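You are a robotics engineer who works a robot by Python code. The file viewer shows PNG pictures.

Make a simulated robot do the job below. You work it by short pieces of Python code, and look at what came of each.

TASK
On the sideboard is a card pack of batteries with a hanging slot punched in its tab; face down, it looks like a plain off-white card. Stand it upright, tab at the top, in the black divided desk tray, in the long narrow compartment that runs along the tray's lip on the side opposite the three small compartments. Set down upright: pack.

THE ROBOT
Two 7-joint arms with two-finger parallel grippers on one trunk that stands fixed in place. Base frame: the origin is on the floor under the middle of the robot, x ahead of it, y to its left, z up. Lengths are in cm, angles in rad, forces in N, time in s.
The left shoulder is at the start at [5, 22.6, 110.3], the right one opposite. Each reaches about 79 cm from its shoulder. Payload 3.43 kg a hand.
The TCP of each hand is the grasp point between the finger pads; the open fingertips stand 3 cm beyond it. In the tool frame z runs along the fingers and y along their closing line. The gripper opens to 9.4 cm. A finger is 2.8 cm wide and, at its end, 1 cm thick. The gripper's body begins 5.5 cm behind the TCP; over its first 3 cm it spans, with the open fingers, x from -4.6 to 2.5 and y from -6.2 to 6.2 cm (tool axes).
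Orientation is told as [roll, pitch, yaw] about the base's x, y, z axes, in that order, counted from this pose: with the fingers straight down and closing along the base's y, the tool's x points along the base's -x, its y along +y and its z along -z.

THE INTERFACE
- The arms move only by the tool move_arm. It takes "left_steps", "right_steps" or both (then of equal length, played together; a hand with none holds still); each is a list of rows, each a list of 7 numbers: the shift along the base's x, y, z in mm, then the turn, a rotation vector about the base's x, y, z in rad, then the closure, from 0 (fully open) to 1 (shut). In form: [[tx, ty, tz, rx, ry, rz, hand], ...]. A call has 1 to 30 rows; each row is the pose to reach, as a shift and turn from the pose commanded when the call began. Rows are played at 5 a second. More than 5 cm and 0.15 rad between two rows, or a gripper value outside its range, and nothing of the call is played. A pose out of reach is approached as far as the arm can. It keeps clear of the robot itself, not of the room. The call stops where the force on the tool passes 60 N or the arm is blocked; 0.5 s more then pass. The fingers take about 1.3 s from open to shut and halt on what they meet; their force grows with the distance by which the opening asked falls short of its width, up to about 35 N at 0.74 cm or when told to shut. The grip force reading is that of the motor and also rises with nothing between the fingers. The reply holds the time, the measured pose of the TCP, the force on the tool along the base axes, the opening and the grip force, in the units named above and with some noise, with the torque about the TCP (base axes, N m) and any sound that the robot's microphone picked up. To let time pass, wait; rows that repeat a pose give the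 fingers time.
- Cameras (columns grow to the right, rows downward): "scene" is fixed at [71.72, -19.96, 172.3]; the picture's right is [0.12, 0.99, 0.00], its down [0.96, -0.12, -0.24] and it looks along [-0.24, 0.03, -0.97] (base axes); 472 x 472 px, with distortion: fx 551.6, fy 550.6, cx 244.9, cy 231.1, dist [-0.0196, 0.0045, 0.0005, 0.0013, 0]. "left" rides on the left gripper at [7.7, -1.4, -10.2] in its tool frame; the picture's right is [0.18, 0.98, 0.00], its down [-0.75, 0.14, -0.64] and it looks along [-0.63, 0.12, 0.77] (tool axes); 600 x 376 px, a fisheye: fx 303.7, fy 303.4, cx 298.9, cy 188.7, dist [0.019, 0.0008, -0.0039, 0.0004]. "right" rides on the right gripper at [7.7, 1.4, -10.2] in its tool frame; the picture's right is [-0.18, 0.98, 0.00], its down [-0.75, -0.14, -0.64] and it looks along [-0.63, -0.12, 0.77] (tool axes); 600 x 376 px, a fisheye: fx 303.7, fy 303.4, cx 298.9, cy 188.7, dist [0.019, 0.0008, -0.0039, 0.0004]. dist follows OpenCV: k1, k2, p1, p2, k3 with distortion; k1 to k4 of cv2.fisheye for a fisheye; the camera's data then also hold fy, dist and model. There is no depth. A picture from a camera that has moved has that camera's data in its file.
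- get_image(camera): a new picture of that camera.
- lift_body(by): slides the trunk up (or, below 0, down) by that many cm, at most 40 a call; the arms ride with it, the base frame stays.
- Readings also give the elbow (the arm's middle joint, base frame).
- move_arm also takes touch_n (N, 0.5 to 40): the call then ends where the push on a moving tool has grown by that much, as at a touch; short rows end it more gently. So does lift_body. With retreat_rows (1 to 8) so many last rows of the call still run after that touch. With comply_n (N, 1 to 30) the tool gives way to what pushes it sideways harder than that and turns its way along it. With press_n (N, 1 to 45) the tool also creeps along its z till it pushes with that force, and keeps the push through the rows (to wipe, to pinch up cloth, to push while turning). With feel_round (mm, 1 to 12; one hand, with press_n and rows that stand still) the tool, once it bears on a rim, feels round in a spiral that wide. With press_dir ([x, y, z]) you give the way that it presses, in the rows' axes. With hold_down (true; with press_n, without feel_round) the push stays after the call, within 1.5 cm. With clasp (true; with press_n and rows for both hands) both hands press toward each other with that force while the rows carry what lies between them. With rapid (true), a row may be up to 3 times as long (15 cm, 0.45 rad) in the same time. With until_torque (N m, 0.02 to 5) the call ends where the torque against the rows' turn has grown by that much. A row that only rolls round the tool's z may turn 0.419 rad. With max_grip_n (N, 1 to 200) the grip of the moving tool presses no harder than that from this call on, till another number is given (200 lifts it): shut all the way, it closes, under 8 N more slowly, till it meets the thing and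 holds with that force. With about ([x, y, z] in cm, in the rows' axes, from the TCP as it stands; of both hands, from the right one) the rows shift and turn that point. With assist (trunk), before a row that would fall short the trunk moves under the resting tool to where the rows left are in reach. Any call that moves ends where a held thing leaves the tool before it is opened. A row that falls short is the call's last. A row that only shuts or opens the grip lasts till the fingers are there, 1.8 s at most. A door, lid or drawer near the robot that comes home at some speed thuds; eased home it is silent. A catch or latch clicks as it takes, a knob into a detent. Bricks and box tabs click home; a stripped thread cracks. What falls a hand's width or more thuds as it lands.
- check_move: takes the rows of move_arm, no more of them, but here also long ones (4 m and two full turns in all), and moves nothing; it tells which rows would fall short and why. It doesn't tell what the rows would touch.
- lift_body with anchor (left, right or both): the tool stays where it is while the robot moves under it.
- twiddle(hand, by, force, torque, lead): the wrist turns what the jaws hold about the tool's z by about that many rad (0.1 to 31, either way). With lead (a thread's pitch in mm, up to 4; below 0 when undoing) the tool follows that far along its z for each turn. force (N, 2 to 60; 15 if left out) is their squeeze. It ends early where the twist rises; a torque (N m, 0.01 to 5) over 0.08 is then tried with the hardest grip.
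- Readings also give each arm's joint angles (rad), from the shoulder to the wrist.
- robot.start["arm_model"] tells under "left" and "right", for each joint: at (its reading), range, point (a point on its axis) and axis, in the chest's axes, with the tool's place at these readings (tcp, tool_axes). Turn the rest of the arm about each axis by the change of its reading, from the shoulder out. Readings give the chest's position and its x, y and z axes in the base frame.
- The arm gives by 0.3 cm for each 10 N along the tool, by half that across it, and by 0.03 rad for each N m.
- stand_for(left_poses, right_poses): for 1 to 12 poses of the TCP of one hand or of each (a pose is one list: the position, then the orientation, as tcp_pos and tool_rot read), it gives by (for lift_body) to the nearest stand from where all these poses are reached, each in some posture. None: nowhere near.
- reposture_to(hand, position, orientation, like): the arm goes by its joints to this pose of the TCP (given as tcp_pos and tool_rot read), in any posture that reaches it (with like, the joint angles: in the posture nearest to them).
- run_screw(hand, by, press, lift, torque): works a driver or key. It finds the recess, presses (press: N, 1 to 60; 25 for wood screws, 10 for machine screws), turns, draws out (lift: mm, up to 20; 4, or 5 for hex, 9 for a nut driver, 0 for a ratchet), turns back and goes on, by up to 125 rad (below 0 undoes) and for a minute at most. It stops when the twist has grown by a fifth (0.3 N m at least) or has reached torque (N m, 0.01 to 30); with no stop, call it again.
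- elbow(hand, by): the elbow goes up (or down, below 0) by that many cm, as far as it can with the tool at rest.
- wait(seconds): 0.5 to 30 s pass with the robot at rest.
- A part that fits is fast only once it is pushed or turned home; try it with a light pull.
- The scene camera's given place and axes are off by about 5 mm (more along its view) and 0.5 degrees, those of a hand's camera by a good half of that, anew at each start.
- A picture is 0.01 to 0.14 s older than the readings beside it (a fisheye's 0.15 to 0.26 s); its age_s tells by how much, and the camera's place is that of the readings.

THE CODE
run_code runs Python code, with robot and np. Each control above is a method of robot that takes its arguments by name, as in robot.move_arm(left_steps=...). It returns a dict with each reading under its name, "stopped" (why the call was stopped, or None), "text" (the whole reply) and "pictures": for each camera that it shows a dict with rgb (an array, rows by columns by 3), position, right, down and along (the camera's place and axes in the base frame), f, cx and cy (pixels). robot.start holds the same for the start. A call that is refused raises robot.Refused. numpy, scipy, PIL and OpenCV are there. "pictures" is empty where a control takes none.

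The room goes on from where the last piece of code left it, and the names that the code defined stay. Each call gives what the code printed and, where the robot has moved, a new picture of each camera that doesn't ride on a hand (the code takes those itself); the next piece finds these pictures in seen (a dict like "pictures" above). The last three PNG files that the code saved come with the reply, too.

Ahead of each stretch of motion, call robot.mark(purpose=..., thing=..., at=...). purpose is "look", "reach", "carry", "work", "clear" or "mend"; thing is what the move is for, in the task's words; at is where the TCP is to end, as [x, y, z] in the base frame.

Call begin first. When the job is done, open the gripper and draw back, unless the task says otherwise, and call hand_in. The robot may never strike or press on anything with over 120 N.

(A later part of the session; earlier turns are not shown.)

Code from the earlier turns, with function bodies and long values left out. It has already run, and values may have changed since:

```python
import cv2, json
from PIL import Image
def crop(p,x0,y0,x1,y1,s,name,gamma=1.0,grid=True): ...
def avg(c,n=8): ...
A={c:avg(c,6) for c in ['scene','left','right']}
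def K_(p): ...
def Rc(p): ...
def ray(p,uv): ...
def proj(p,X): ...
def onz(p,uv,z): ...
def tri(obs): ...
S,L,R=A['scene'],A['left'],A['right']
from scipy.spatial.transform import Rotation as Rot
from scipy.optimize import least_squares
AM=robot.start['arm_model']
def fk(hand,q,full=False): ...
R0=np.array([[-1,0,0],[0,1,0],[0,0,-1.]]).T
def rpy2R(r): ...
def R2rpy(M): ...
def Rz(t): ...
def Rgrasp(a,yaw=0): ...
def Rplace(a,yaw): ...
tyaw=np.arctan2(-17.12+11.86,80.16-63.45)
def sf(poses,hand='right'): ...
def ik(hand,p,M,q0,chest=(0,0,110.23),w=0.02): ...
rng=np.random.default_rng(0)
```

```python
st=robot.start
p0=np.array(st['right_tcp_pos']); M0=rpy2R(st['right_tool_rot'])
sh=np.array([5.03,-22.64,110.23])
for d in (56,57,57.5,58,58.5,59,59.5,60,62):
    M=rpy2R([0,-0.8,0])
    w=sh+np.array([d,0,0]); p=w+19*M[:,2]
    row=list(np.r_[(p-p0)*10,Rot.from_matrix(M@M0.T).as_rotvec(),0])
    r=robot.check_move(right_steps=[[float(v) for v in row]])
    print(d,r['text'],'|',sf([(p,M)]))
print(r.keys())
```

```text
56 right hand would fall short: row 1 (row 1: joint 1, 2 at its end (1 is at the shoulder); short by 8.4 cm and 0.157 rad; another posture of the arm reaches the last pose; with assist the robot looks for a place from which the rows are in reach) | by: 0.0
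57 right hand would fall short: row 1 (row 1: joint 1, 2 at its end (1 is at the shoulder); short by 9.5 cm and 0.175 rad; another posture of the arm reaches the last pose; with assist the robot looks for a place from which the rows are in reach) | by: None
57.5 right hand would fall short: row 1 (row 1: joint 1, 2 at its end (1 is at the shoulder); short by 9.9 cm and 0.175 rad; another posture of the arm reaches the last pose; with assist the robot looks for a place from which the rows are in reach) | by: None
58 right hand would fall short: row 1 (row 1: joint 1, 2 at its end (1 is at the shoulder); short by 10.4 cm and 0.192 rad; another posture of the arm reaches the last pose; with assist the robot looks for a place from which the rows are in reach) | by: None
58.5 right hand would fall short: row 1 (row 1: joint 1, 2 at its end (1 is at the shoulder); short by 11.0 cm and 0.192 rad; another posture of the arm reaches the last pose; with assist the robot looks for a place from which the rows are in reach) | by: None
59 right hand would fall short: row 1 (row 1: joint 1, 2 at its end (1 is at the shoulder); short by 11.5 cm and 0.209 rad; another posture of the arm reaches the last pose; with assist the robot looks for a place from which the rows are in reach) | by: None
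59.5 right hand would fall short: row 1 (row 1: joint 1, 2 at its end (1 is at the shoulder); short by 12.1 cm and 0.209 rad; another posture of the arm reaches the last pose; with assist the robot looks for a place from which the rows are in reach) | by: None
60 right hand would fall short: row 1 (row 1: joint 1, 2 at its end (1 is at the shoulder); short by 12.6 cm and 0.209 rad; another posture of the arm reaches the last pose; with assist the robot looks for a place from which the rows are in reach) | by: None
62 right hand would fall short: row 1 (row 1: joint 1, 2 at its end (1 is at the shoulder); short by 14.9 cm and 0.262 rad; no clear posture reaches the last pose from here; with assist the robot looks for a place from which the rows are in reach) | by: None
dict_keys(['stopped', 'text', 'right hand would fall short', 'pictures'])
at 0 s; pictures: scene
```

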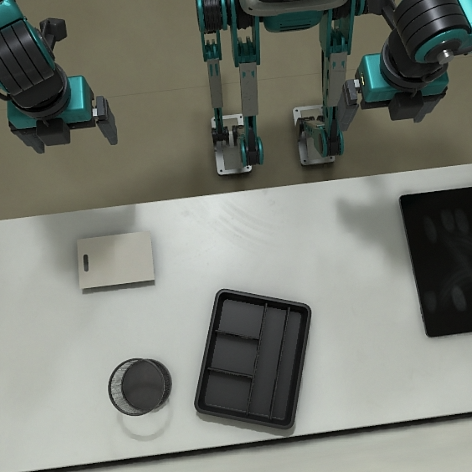

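```python
a=np.radians(25)
q_now=np.array(st['right_joint angles'])
ppre=np.array([52.0,-40.5,98.5])
for q3 in (-0.6,-0.9,-1.2):
    q,e=ik('right',ppre,Rgrasp(a),np.array([1.3,0.96,q3,1.02,1.77,-1.77,-1.49]),w=np.array([.01,.01,.5,.01,.01,.01,.01]))
    print(q,e)
    qg,e=ik('right',np.array([52.0,-40.5,84]),Rgrasp(a),q,chest=(0,0,100.2)); print('  grasp',qg,e)
    for t in np.linspace(0,1,6):
        pos,Rt,ps=fk('right',q_now+(q-q_now)*t,True)
        print('   ',round(t,1),pos+[0,0,110.23],'elbow',ps[3]+[0,0,110.23],'z',Rt[:,2])
# tray rough
print(tri([(S,(307,306)),(R,(520,206))]), tri([(S,(219,291)),(L,(105,159))]))
print('cup',onz(S,(146,386),80.3),tri([(S,(136,386.5)),(L,(46,232))]),tri([(S,(146,385)),(L,(69,199))]))
```

```text
[ 1.21  0.86 -0.6   1.03  1.44 -1.99 -1.45] 3.2274705635614012e-06
  grasp [ 1.11  0.87 -0.6   1.05  1.45 -1.9  -1.48] 4.5523041901397585e-06
    0.0 [ 37.54 -38.87 101.97] elbow [ 10.1  -49.09 124.26] z [ 0. -0. -1.]
    0.2 [ 37.89 -46.98 103.04] elbow [  6.47 -51.95 118.05] z [ 0.13  0.09 -0.99]
    0.4 [ 38.6  -51.35 100.61] elbow [  6.83 -52.94 111.03] z [ 0.18  0.21 -0.96]
    0.6 [ 41.65 -51.14  97.27] elbow [ 11.02 -52.01 105.39] z [ 0.17  0.34 -0.92]
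    0.8 [ 46.71 -46.99  96.01] elbow [ 17.76 -49.22 102.93] z [ 0.1   0.43 -0.9 ]
    1.0 [ 52.  -40.5  98.5] elbow [ 25.03 -44.76 104.51] z [-0.    0.42 -0.91]
[ 1.34  0.94 -0.9   1.03  1.65 -1.87 -1.45] 1.262974912824475e-06
  grasp [ 1.24  0.95 -0.91  1.05  1.65 -1.78 -1.48] 4.338058482068567e-06
    0.0 [ 37.54 -38.87 101.97] elbow [ 10.1  -49.09 124.26] z [ 0. -0. -1.]
    0.2 [ 37.53 -46.82 102.44] elbow [  6.25 -51.85 118.45] z [ 0.11  0.12 -0.99]
    0.4 [ 38.27 -50.67  99.6 ] elbow [  6.46 -52.93 111.81] z [ 0.16  0.26 -0.95]
    0.6 [ 41.52 -50.02  96.31] elbow [ 10.53 -52.28 106.62] z [ 0.15  0.39 -0.91]
    0.8 [ 46.7  -45.98  95.45] elbow [ 17.08 -49.96 104.74] z [ 0.08  0.46 -0.88]
    1.0 [ 52.  -40.5  98.5] elbow [ 23.98 -46.14 106.97] z [-0.    0.42 -0.91]
[ 1.49  0.99 -1.2   1.03  1.82 -1.77 -1.46] 4.81493636708026e-07
  grasp [ 1.39  1.   -1.21  1.05  1.82 -1.68 -1.5 ] 3.870291414805922e-06
    0.0 [ 37.54 -38.87 101.97] elbow [ 10.1  -49.09 124.26] z [ 0. -0. -1.]
    0.2 [ 37.16 -46.74 101.85] elbow [  5.98 -51.8  118.65] z [ 0.1   0.15 -0.98]
    0.4 [ 37.94 -50.07  98.52] elbow [  6.14 -52.92 112.19] z [ 0.15  0.31 -0.94]
    0.6 [ 41.44 -48.88  95.19] elbow [ 10.29 -52.41 107.39] z [ 0.13  0.45 -0.89]
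    0.8 [ 46.74 -44.88  94.75] elbow [ 16.81 -50.33 106.22] z [ 0.06  0.5  -0.87]
    1.0 [ 52.  -40.5  98.5] elbow [ 23.28 -46.89 109.39] z [-0.    0.42 -0.91]
(array([63.48, -8.62, 83.52]), [0.38, 0.38]) (array([ 59.67, -22.34,  82.17]), [0.47, 0.47])
cup [ 72.98 -36.17  80.3 ] (array([ 73.01, -35.88,  88.5 ]), [0.4, 0.4]) (array([ 73.11, -35.93,  79.51]), [0.45, 0.45])
at 0 s; pictures: none, as the robot has not moved
```

```python
from scipy.spatial.transform import Slerp
def rows_from(p0,M0,poses,grip):
    out=[];prev=np.zeros(3)
    for i,(p,M) in enumerate(poses):
        rv=Rot.from_matrix(M@M0.T).as_rotvec(); n=np.linalg.norm(rv)
        if n>1e-6:
            c=[rv,rv*(1-2*np.pi/n),rv*(1+2*np.pi/n)]
            rv=min(c,key=lambda v:np.linalg.norm(v-prev))
        prev=rv
        g=grip[i] if hasattr(grip,'__len__') else grip
        out.append([float(v) for v in np.r_[(np.array(p)-p0)*10,rv,g]])
    return out
def Rty(tilt,yaw): return rpy2R([0,tilt,yaw])
pp=np.array([68.8,-12.2,88.5])-2.4*Rz(tyaw)[:,1]
poses=[(ppre,Rgrasp(a)),(ppre-[0,0,4.5],Rgrasp(a)),(ppre+[0,0,4],Rgrasp(a))]
for t in np.linspace(0,1,9)[1:]:
    poses.append(((ppre+[0,0,4])*(1-t)+(pp+[0,0,16])*t,Rty(-a*(1-t)+(np.pi/2-a)*t,np.pi/2*(1-t)+(tyaw-np.pi/2)*t)))
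poses.append((pp+[0,0,10],Rplace(a,tyaw)))
print(robot.check_move(right_steps=rows_from(p0,M0,poses,0))['text'])
```

```text
right hand would fall short: row 6, 7, 8, 9, 10, 11, 12 (row 6: joint 1, 2 at its end (1 is at the shoulder); short by 1.7 cm and 0.209 rad; another posture of the arm reaches the last pose; with assist the robot looks for a place from which the rows are in reach)
at 0 s; pictures: scene
```

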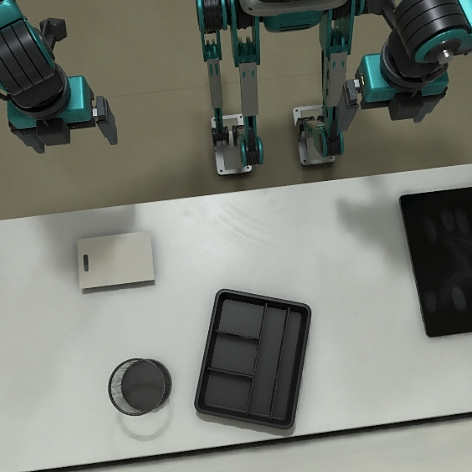

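```python
ppre=np.array([52.0,-41.5,98.5])
q,e=ik('right',ppre,Rgrasp(a),np.array([1.45,0.98,-1.15,1.02,1.8,-1.77,-1.46]),w=np.array([.01,.01,.5,.01,.01,.01,.01]))
robot.mark(purpose='reach',thing='card pack of batteries',at=[52.0,-40.0,83.8])
r=robot.reposture_to(hand='right',position=[float(v) for v in ppre],orientation=[float(v) for v in R2rpy(Rgrasp(a))],like=[float(v) for v in q])
print(r['text']); r1=r
B={c:avg(c,6) for c in ['scene','right']}
crop(B['right'],0,0,600,376,2,'a.png',grid=False)
```

```text
clock: 3.7
left_tcp_pos: [40.81, 4.03, 104.95]
left_tool_rot: [0.0, 0.0, 0.001]
left_contact_force: [0.3, 0.5, 1.2]
left_torque: [-0.01, 0.03, 0.01]
left_opening: 9.4
left_gripper_force: 0.1
left_joint angles: [1.74, 0.356, -1.33, 1.695, 1.772, -1.843, 1.386]
left_elbow: [33.76, 31.45, 115.4]
right_tcp_pos: [51.91, -41.41, 98.46]
right_tool_rot: [-0.001, -0.438, 1.572]
right_contact_force: [-0.2, 0.2, -0.4]
right_torque: [0.01, 0.01, -0.01]
right_opening: 9.4
right_gripper_force: 0.0
right_joint angles: [1.428, 0.97, -1.08, 0.993, 1.745, -1.824, -1.489]
right_elbow: [23.62, -46.62, 108.7]
trunk travel left (down, up): [-13.0, 13.6]
chest position: [0.03, -0.08, 110.24]
chest axes: [[1.0, 0.0, 0.0], [0.0, 1.0, 0.0], [0.0, 0.0, 1.0]]
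at 4 s; pictures: scene, a.png
```

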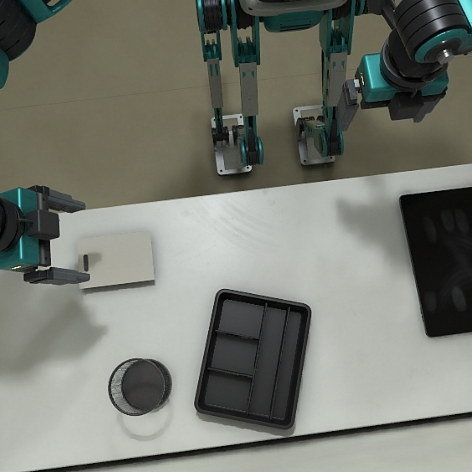

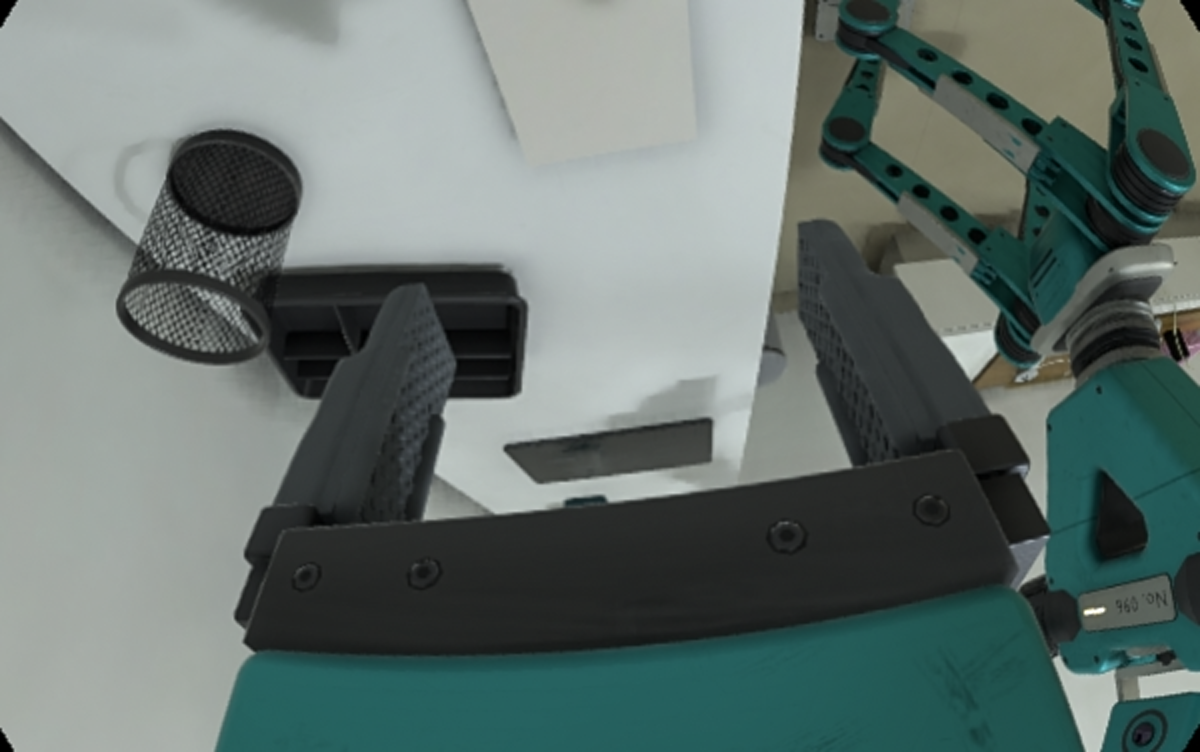

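```python
pc,Mc=ppre.copy(),Rgrasp(a)
poses=[(ppre-[0,0,4.5],Rgrasp(a)),(ppre+[0,0,4],Rgrasp(a))]
for t in np.linspace(0,1,9)[1:]:
    poses.append(((ppre+[0,0,4])*(1-t)+(pp+[0,0,16])*t,Rty(-a*(1-t)+(np.pi/2-a)*t,np.pi/2*(1-t)+(tyaw-np.pi/2)*t)))
poses.append((pp+[0,0,10],Rplace(a,tyaw)))
for dx in (0,0.5,1,1.5,2):
    print(dx,robot.check_move(right_steps=rows_from(pc,Mc,poses+[(pp+[dx,0,10],Rplace(a,tyaw))],0))['text'])
R1=B['right']; S1=B['scene']
crop(R1,120,120,275,210,8,'a.png',gamma=0.45)
crop(R1,220,0,360,95,8,'b.png',gamma=1.3)
crop(S1,0,175,170,300,7,'c.png',gamma=0.8)
```

```text
0 right hand would fall short: row 6, 7, 8, 9, 10, 11, 12 (row 6: joint 4, 6 at its end (1 is at the shoulder); short by 2.4 cm and 0.279 rad; another posture of the arm reaches the last pose; with assist the robot looks for a place from which the rows are in reach)
0.5 right hand would fall short: row 6, 7, 8, 9, 10, 11, 12 (row 6: joint 4, 6 at its end (1 is at the shoulder); short by 2.4 cm and 0.279 rad; another posture of the arm reaches the last pose; with assist the robot looks for a place from which the rows are in reach)
1 right hand would fall short: row 6, 7, 8, 9, 10, 11, 12 (row 6: joint 4, 6 at its end (1 is at the shoulder); short by 2.4 cm and 0.279 rad; another posture of the arm reaches the last pose; with assist the robot looks for a place from which the rows are in reach)
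1.5 right hand would fall short: row 6, 7, 8, 9, 10, 11, 12 (row 6: joint 4, 6 at its end (1 is at the shoulder); short by 2.4 cm and 0.279 rad; the last pose is in reach with the trunk moved by -5.0 cm; with assist the robot looks for a place from which the rows are in reach)
2 right hand would fall short: row 6, 7, 8, 9, 10, 11, 12 (row 6: joint 4, 6 at its end (1 is at the shoulder); short by 2.4 cm and 0.279 rad; no clear posture reaches the last pose from here; it does with the tool turned by [0.314, -0.262, -0.332] rad about the base axes; with assist the robot looks for a place from which the rows are in reach)
at 4 s; pictures: scene, a.png, b.png, c.png
```

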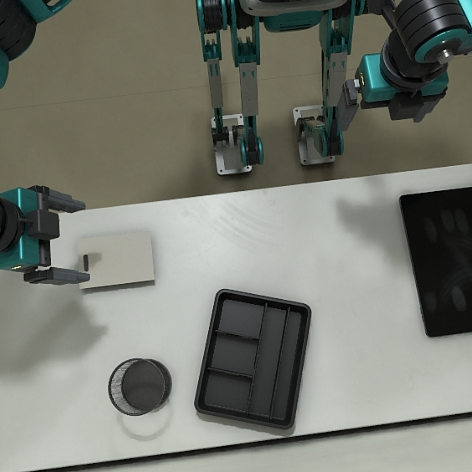

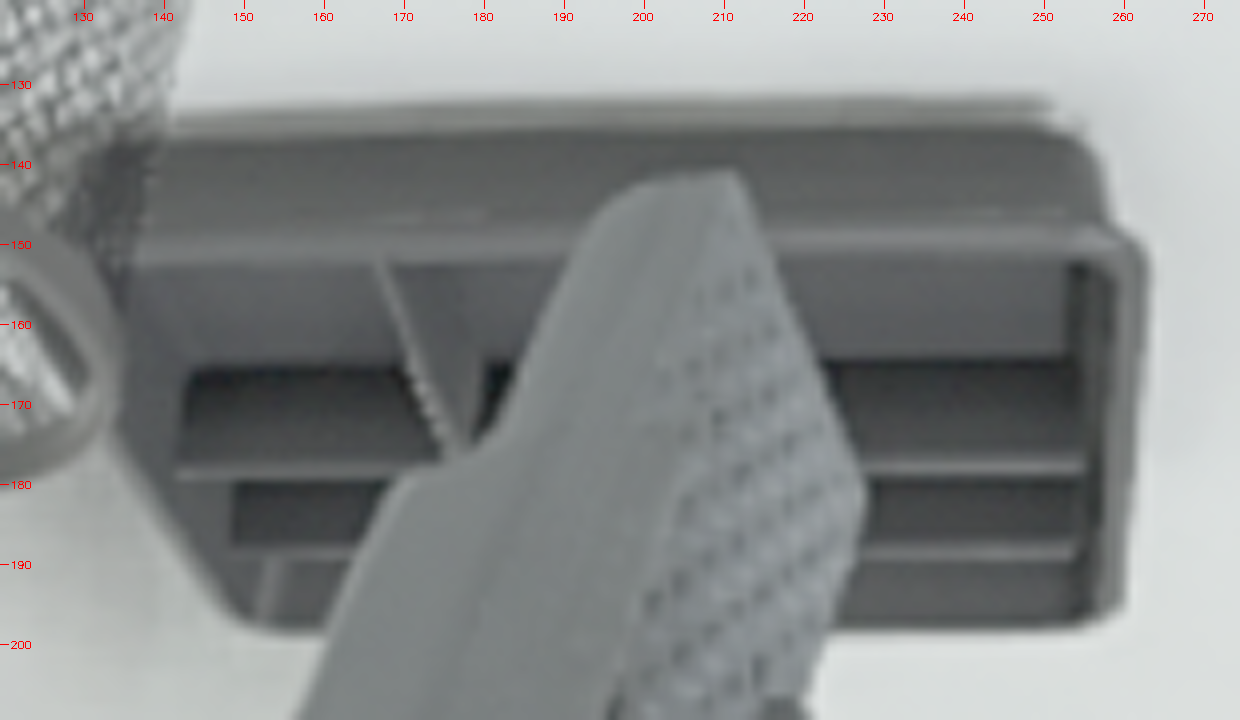

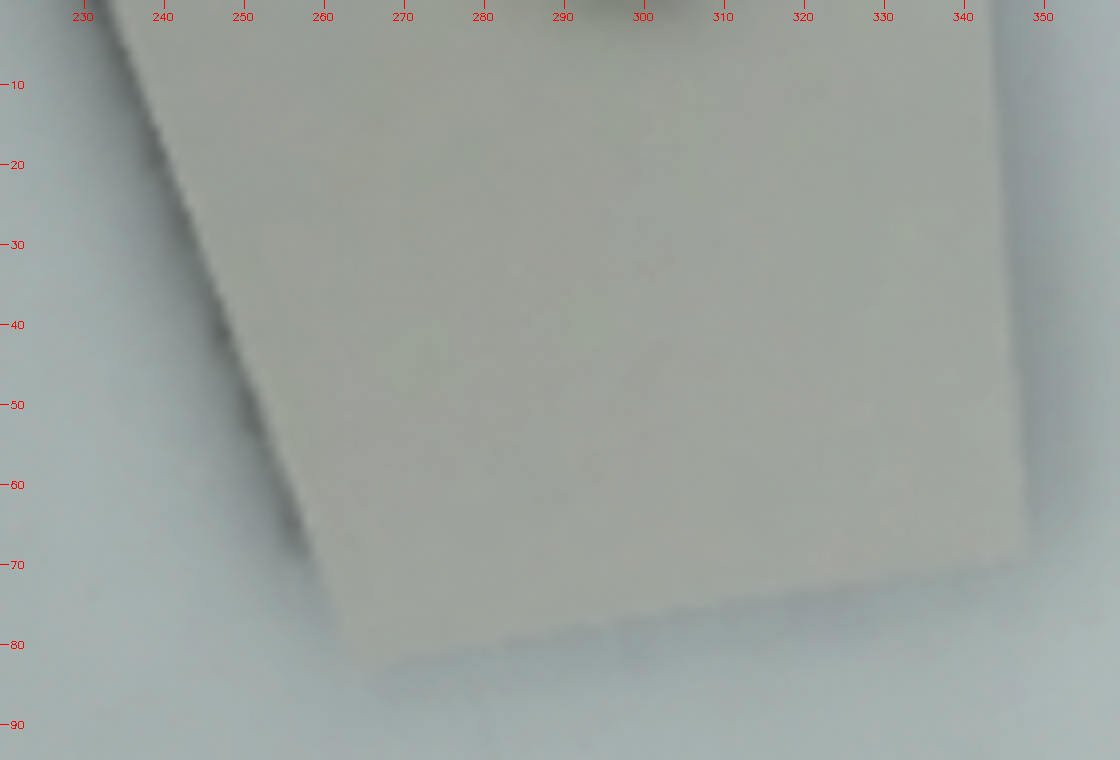

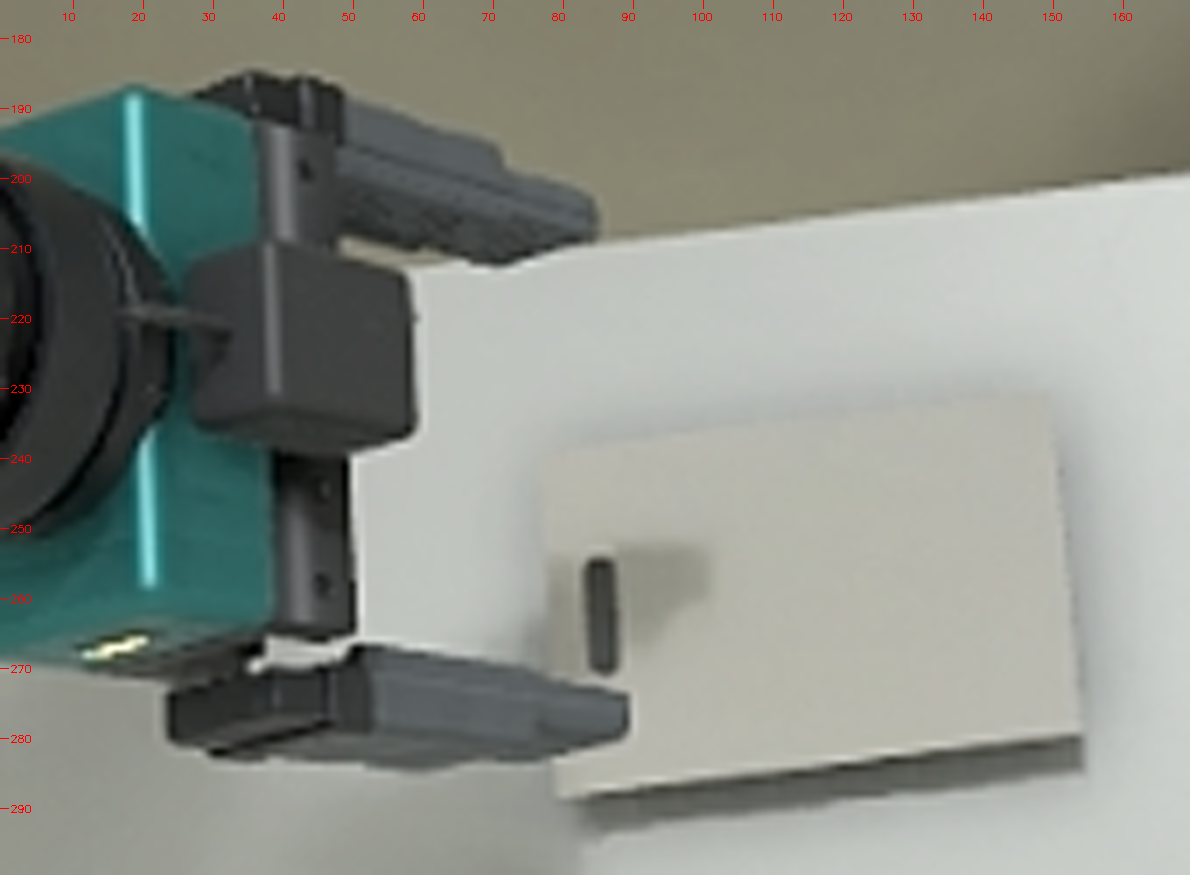

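```python
def swing_roll(Ma,Mb,t,tr=None,sign=1):
    za,zb=Ma[:,2],Mb[:,2]; ax=np.cross(za,zb); ang=np.arctan2(np.linalg.norm(ax),za@zb); ax/=np.linalg.norm(ax)
    Sw=Rot.from_rotvec(ax*ang).as_matrix()
    D=(Sw@Ma).T@Mb; roll=np.arctan2(D[1,0],D[0,0])
    if roll*sign<0: roll+=sign*2*np.pi
    return Rot.from_rotvec(ax*ang*t).as_matrix()@Ma@Rz(roll*(t if tr is None else tr))
for sign in (1,):
    poses=[(ppre-[0,0,4.5],Rgrasp(a)),(ppre+[0,0,4],Rgrasp(a))]
    for t in np.linspace(0,1,13)[1:]:
        poses.append(((ppre+[0,0,4])*(1-t)+(pp+[0,0,16])*t,swing_roll(Rgrasp(a),Rplace(a,tyaw),t,sign=sign)))
    poses.append((pp+[0,0,10],Rplace(a,tyaw)))
    for dx in (0,0.5,1,1.5,2):
        print(dx,robot.check_move(right_steps=rows_from(pc,Mc,poses+[(pp+[dx,0,10],Rplace(a,tyaw))],0))['text'])
    q=np.array(r1['right_joint angles'])
    for p,M in poses:
        q,e=ik('right',p,M,q); print(p,q,round(e,3),round(np.linalg.norm(p-19*M[:,2]-sh),1))
```

```text
0 every row is in reach
0.5 every row is in reach
1 every row is in reach
1.5 every row is in reach
2 right hand would fall short: row 16 (row 16: the arm is stretched; short by 0.6 cm and 0.0 rad; no clear posture reaches the last pose from here; it does with the tool turned by [0.314, -0.262, -0.332] rad about the base axes; with assist the robot looks for a place from which the rows are in reach)
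[ 52.  -41.5  94. ] [ 1.33  0.98 -1.09  1.01  1.75 -1.73 -1.52] 0.0 54.1
[ 52.  -41.5 102.5] [ 1.52  0.94 -1.08  0.95  1.73 -1.91 -1.47] 0.0 54.9
[ 53.34 -39.25 102.67] [ 1.52  0.91 -1.07  0.94  1.78 -1.86 -1.15] 0.0 55.0
[ 54.68 -37.   102.83] [ 1.51  0.88 -1.06  0.93  1.82 -1.81 -0.84] 0.0 55.1
[ 56.02 -34.75 103.  ] [ 1.5   0.84 -1.06  0.92  1.85 -1.76 -0.53] 0.0 55.2
[ 57.36 -32.5  103.17] [ 1.49  0.8  -1.06  0.91  1.89 -1.71 -0.23] 0.0 55.4
[ 58.7  -30.25 103.33] [ 1.49  0.77 -1.06  0.89  1.92 -1.65  0.06] 0.0 55.6
[ 60.04 -27.99 103.5 ] [ 1.48  0.72 -1.06  0.87  1.96 -1.59  0.35] 0.0 55.8
[ 61.38 -25.74 103.67] [ 1.48  0.68 -1.06  0.85  1.99 -1.53  0.63] 0.0 56.1
[ 62.72 -23.49 103.83] [ 1.48  0.63 -1.07  0.81  2.03 -1.47  0.9 ] 0.0 56.4
[ 64.06 -21.24 104.  ] [ 1.47  0.58 -1.07  0.77  2.06 -1.41  1.17] 0.0 56.8
[ 65.4  -18.99 104.17] [ 1.47  0.53 -1.08  0.72  2.1  -1.36  1.43] 0.0 57.3
[ 66.74 -16.74 104.33] [ 1.47  0.46 -1.08  0.65  2.14 -1.31  1.68] 0.0 57.9
[ 68.08 -14.49 104.5 ] [ 1.48  0.39 -1.08  0.56  2.18 -1.27  1.91] 0.0 58.5
[ 68.08 -14.49  98.5 ] [ 1.38  0.38 -1.07  0.55  2.19 -1.23  1.81] 0.0 58.6
at 4 s; pictures: scene
```

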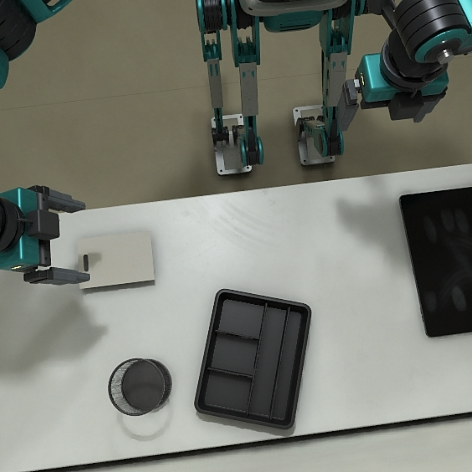

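```python
robot.mark(purpose='reach',thing='card pack of batteries',at=[52.0,-40.0,83.8])
r=robot.lift_body(by=-10); print(r['text']); r2=r
C={c:avg(c,8) for c in ['scene','right','left']}
crop(C['right'],0,0,600,376,2,'a.png',grid=False)
crop(C['left'],0,0,600,376,2,'b.png',grid=False)
```

```text
clock: 5.5
left_tcp_pos: [40.8, 3.96, 95.06]
left_tool_rot: [0.0, 0.0, 0.001]
left_contact_force: [0.3, 0.1, -0.3]
left_torque: [0.0, 0.02, 0.03]
left_opening: 9.4
left_gripper_force: 0.0
left_joint angles: [1.735, 0.356, -1.328, 1.695, 1.768, -1.845, 1.386]
left_elbow: [33.74, 31.18, 105.53]
right_tcp_pos: [52.12, -41.53, 88.6]
right_tool_rot: [-0.001, -0.438, 1.571]
right_contact_force: [-0.4, -0.4, -0.5]
right_torque: [0.04, 0.04, 0.01]
right_opening: 9.4
right_gripper_force: 0.1
right_joint angles: [1.419, 0.969, -1.065, 0.991, 1.737, -1.827, -1.489]
right_elbow: [23.73, -46.67, 98.4]
trunk travel left (down, up): [-3.0, 23.6]
chest position: [0.04, -0.11, 100.4]
chest axes: [[1.0, 0.0, -0.0001], [0.0, 1.0, 0.0], [0.0001, 0.0, 1.0]]
at 6 s; pictures: scene, a.png, b.png
```

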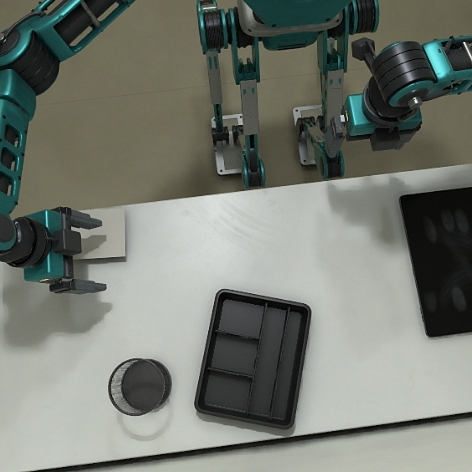

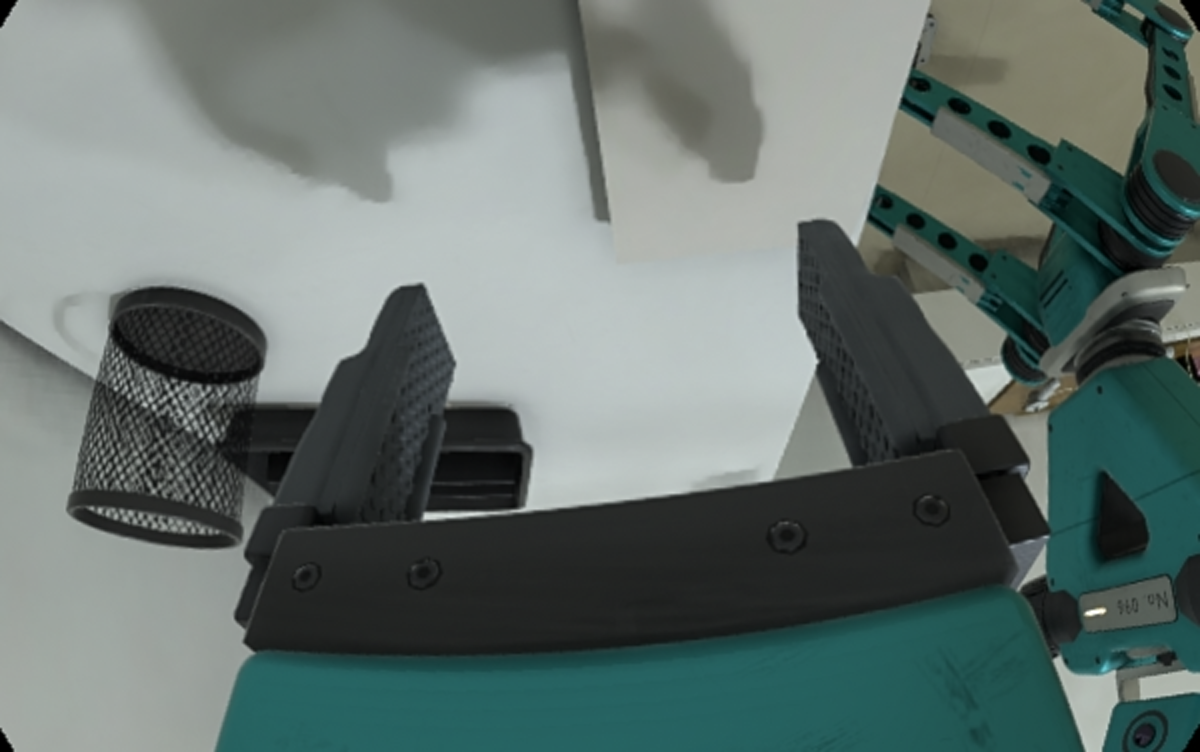

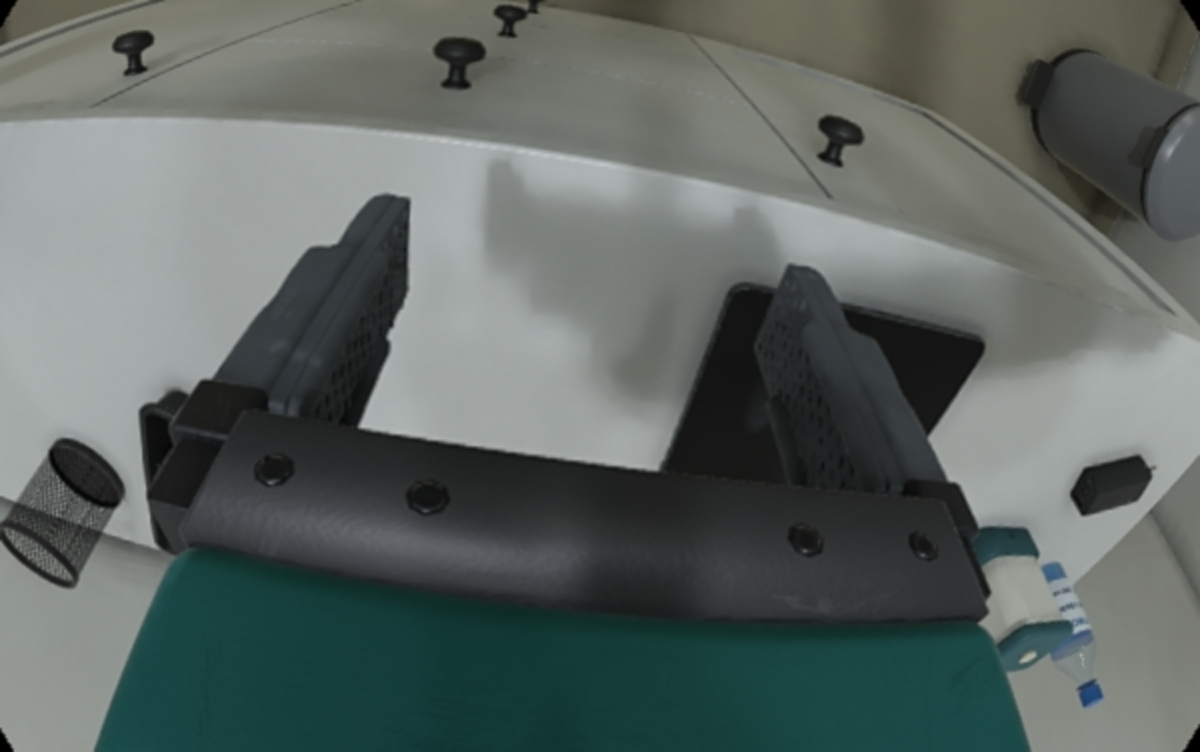

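```python
R2=avg('right',10); S2=avg('scene',10); L2=C['left']
print(np.abs(R2['rgb'].astype(int)-C['right']['rgb']).max(), np.abs(S2['rgb'].astype(int)-C['scene']['rgb']).max())
crop(S2,30,190,150,300,8,'a.png',gamma=1.0)
def chroma(p):
    f=cv2.GaussianBlur(p['rgb'].astype(np.float32),(0,0),0.7)
    c=(f[...,0]-f[...,2])/(f.sum(2)/3+10)
    return np.repeat(np.clip(128+c*1300,0,255).astype(np.uint8)[...,None],3,2)
crop(R2,270,0,480,160,5,'b.png',gamma=1.3)
crop(chroma(R2),270,0,480,160,5,'c.png')
print({k:v for k,v in R2.items() if k!='rgb'})
```

```text
4 2
{'position': array([ 50.45, -52.67,  94.46]), 'right': array([-0.98,  0.17,  0.08]), 'down': array([0.14, 0.41, 0.9 ]), 'along': array([ 0.12,  0.9 , -0.43]), 'f': 303.7, 'cx': 298.9, 'cy': 188.7, 'fy': 303.4, 'dist': array([ 0.02,  0.  , -0.  ,  0.  ]), 'model': 'fisheye', 'age_s': 0.202}
at 6 s; pictures: a.png, b.png, c.png
```

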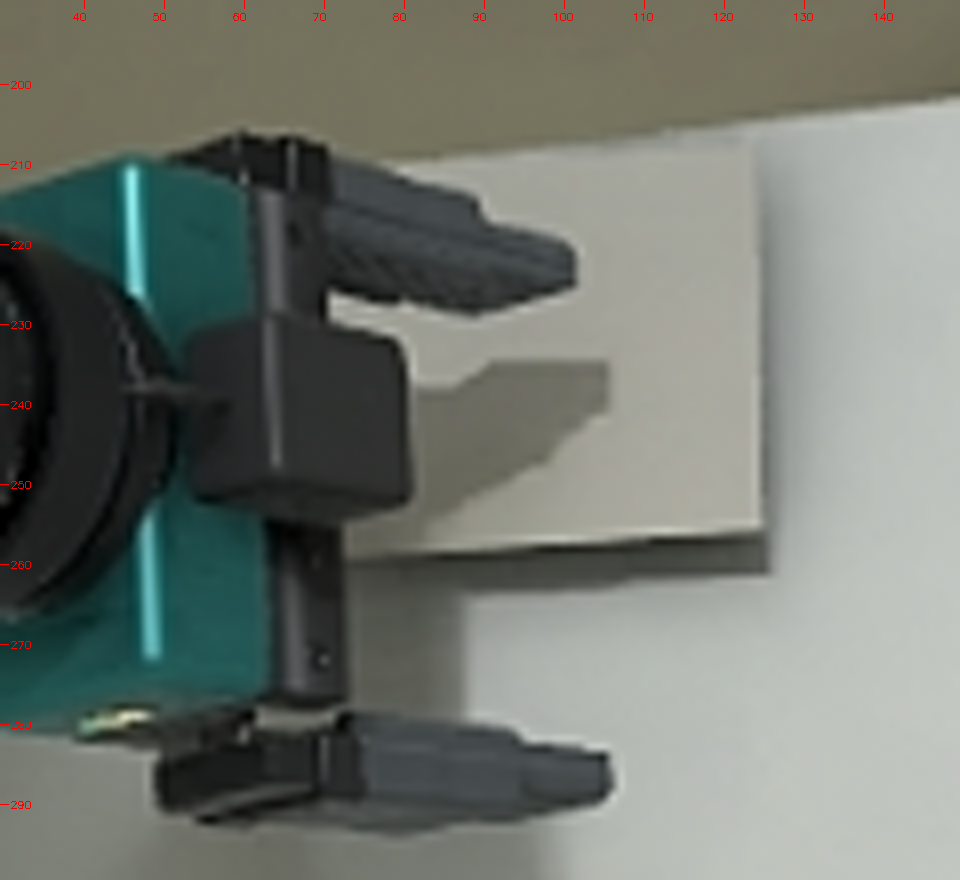

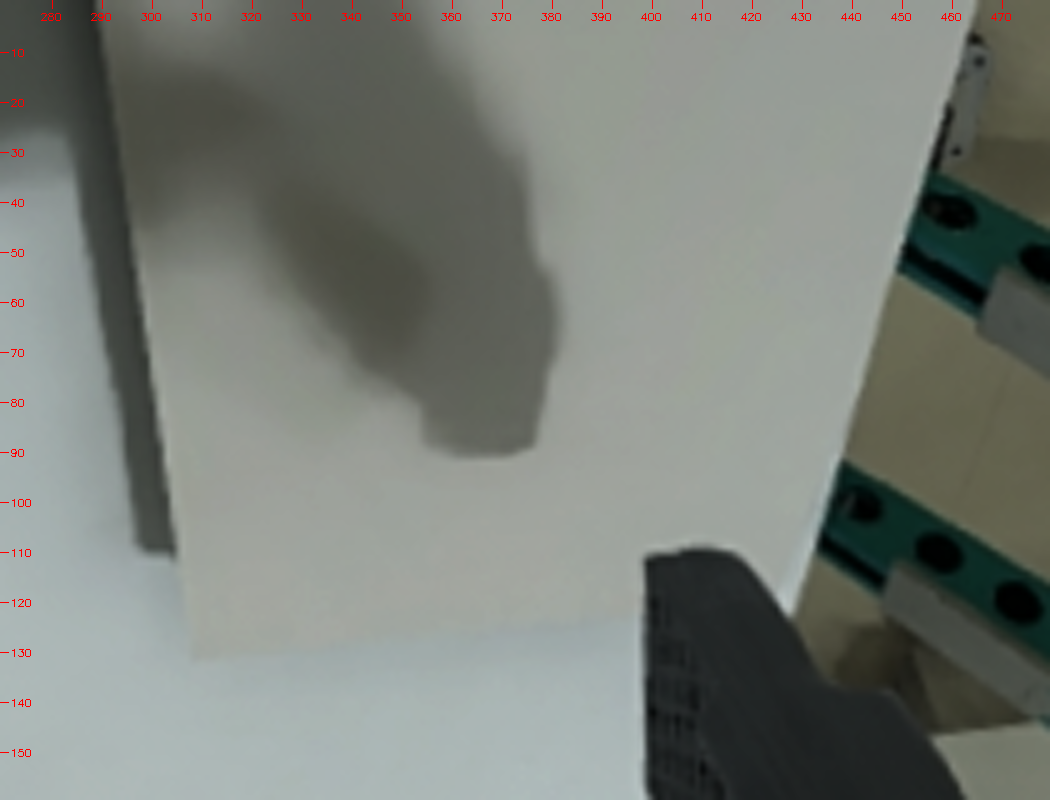

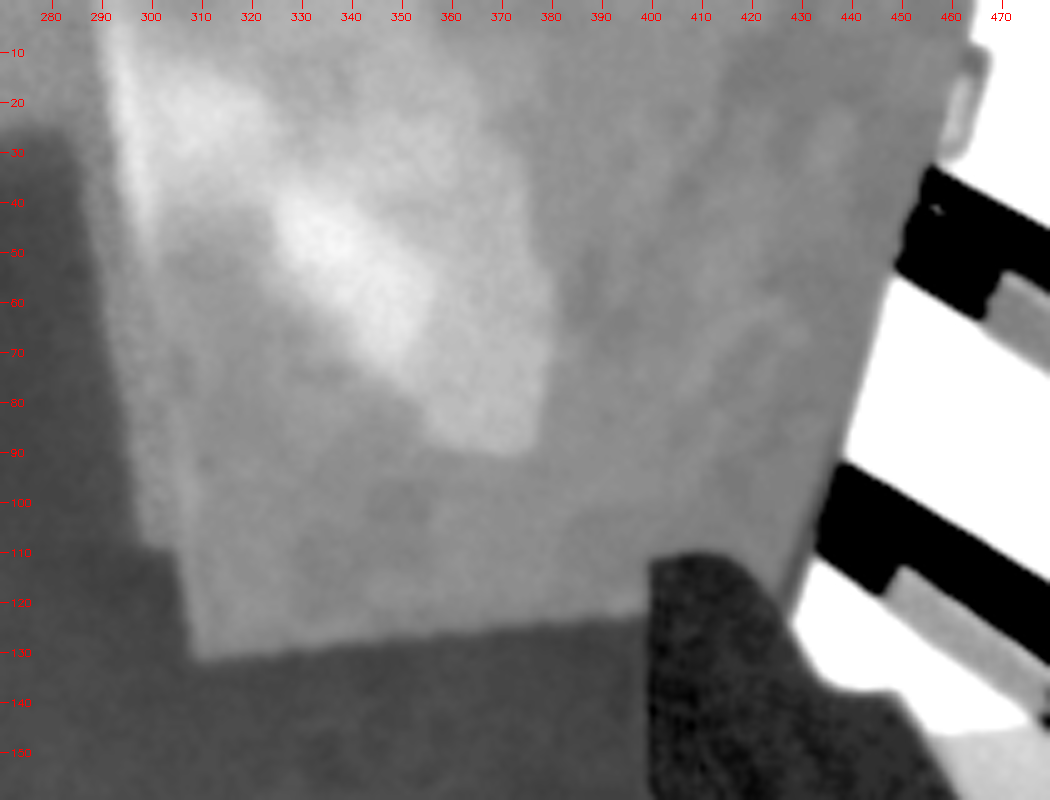

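```python
from scipy.ndimage import map_coordinates, gaussian_filter
def gray(p): return p['rgb'].astype(np.float32).mean(2)
def chro(p):
    f=p['rgb'].astype(np.float32); return (f[...,0]-f[...,2])/(f.sum(2)/3+10)*500
def edge_pts(img,a_,b_,n=8,hw=3,sign=0,sm=0.6):
    img=gaussian_filter(img,sm); a_=np.array(a_,float); b_=np.array(b_,float)
    t=(b_-a_)/np.linalg.norm(b_-a_); nn=np.array([-t[1],t[0]]); out=[]
    s=np.arange(-hw,hw+.01,0.1)
    for f in np.linspace(0,1,n):
        c=a_+(b_-a_)*f
        prof=np.mean([map_coordinates(img,[c[1]+k*t[1]+s*nn[1],c[0]+k*t[0]+s*nn[0]],order=3,mode='nearest') for k in (-2,-1,0,1,2)],0)
        g=np.gradient(prof); g=np.abs(g) if sign==0 else g*sign
        i=np.argmax(g)
        if 2<i<len(s)-3: out.append(c+s[i]*nn)
    return np.array(out)
RR0=A['right']; LL0=A['left']
views={'S':(S1,'S'),'S0':(S,'S'),'S2':(S2,'S'),'R0':(RR0,'R'),'R1':(R1,'R'),'R2':(R2,'R'),'L0':(LL0,'L'),'L2':(L2,'L')}
E=[]
def addE(v,line,a_,b_,kind='g',n=6,hw=3,sign=0):
    p=views[v][0]; pts=edge_pts(gray(p) if kind=='g' else chro(p),a_,b_,n,hw,sign); E.append((v,line,pts))
addE('S','c1near',(82,238.7),(145,231),'c'); addE('S','c1far',(86,287.5),(150,279.7)); addE('S','c1bot',(150,235),(154,275),'c'); addE('S','c1tab',(76.7,243),(77.8,262),'c',4)
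addE('R0','c1near',(278,148),(370,134.5)); addE('R0','c1far',(292,200.8),(373,190),'c'); addE('R0','c1bot',(377,139),(378.3,185),'c'); addE('R0','c1tab',(273,154),(285,197),'c')
addE('R1','c1near',(344,5),(348,64),'c'); addE('R1','c1far',(235,5),(261,77),'c'); addE('R1','c1bot',(268,82.7),(343,69.8),'c')
addE('L0','c1near',(4,78.3),(37,78.3)); addE('L0','c1bot',(41.5,82),(51,124),'g',6,2); addE('L0','c1far',(8,124),(48,129),'c')
addE('S2','c2far',(78,258.8),(121,255.8)); addE('S2','c2bot',(124,212),(125,251),'c')
addE('R2','c2far',(290.5,5),(305,106)); addE('R2','c2bot',(313,131.3),(394,122.7),'c')
addE('S2','front',(135,203.5),(240,190.5)); addE('S2','front',(280,186),(465,164)); addE('S0','front',(5,219.5),(130,204))
addE('R1','front',(402,5),(398,60)); addE('R1','front',(398,60),(386,148))
addE('R2','front',(446,60),(439,88),n=4); 
addE('R0','front',(250,102),(345,86),'g',6,4,1); addE('R0','front',(370,82),(460,73),'g',6,4,1); addE('R0','front',(480,72),(580,72),'g',6,4,1); addE('R0','front',(110,134),(190,114),'g',6,4,1)
addE('L0','front',(60,37),(160,35),'g',6,4,1); addE('L0','front',(180,36),(280,49),'g',6,4,1); addE('L0','front',(360,65),(450,90),'g',6,4,1)
addE('L2','front',(20,59),(120,60),'g',6,4,1); addE('L2','front',(140,61),(235,70),'g',6,4,1); addE('L2','front',(380,93),(480,121),'g',6,4,1)
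def show(v,name,s=2,extra=None):
    im=cv2.resize(views[v][0]['rgb'],None,fx=s,fy=s,interpolation=cv2.INTER_CUBIC)
    for vv,l,pts in E:
        if vv==v:
            for q in pts: cv2.circle(im,(int((q[0]+.5)*s),int((q[1]+.5)*s)),2,(255,0,0),-1)
    Image.fromarray(im).save(name)
show('R0','a.png');show('R1','b.png');show('L2','c.png')
Mt=rpy2R(st['right_tool_rot']); pt=np.array(st['right_tcp_pos'])
for x in (1.4,-1.4):
    for y in (-4.7,4.7): print(x,y,proj(RR0,pt+Mt@[x,y,3]))
```

```text
1.4 -4.7 [[201.68 135.03]]
1.4 4.7 [[388.53 103.43]]
-1.4 -4.7 [[219.44 177.4 ]]
-1.4 4.7 [[389.78 151.55]]
at 6 s; pictures: a.png, b.png, c.png
```

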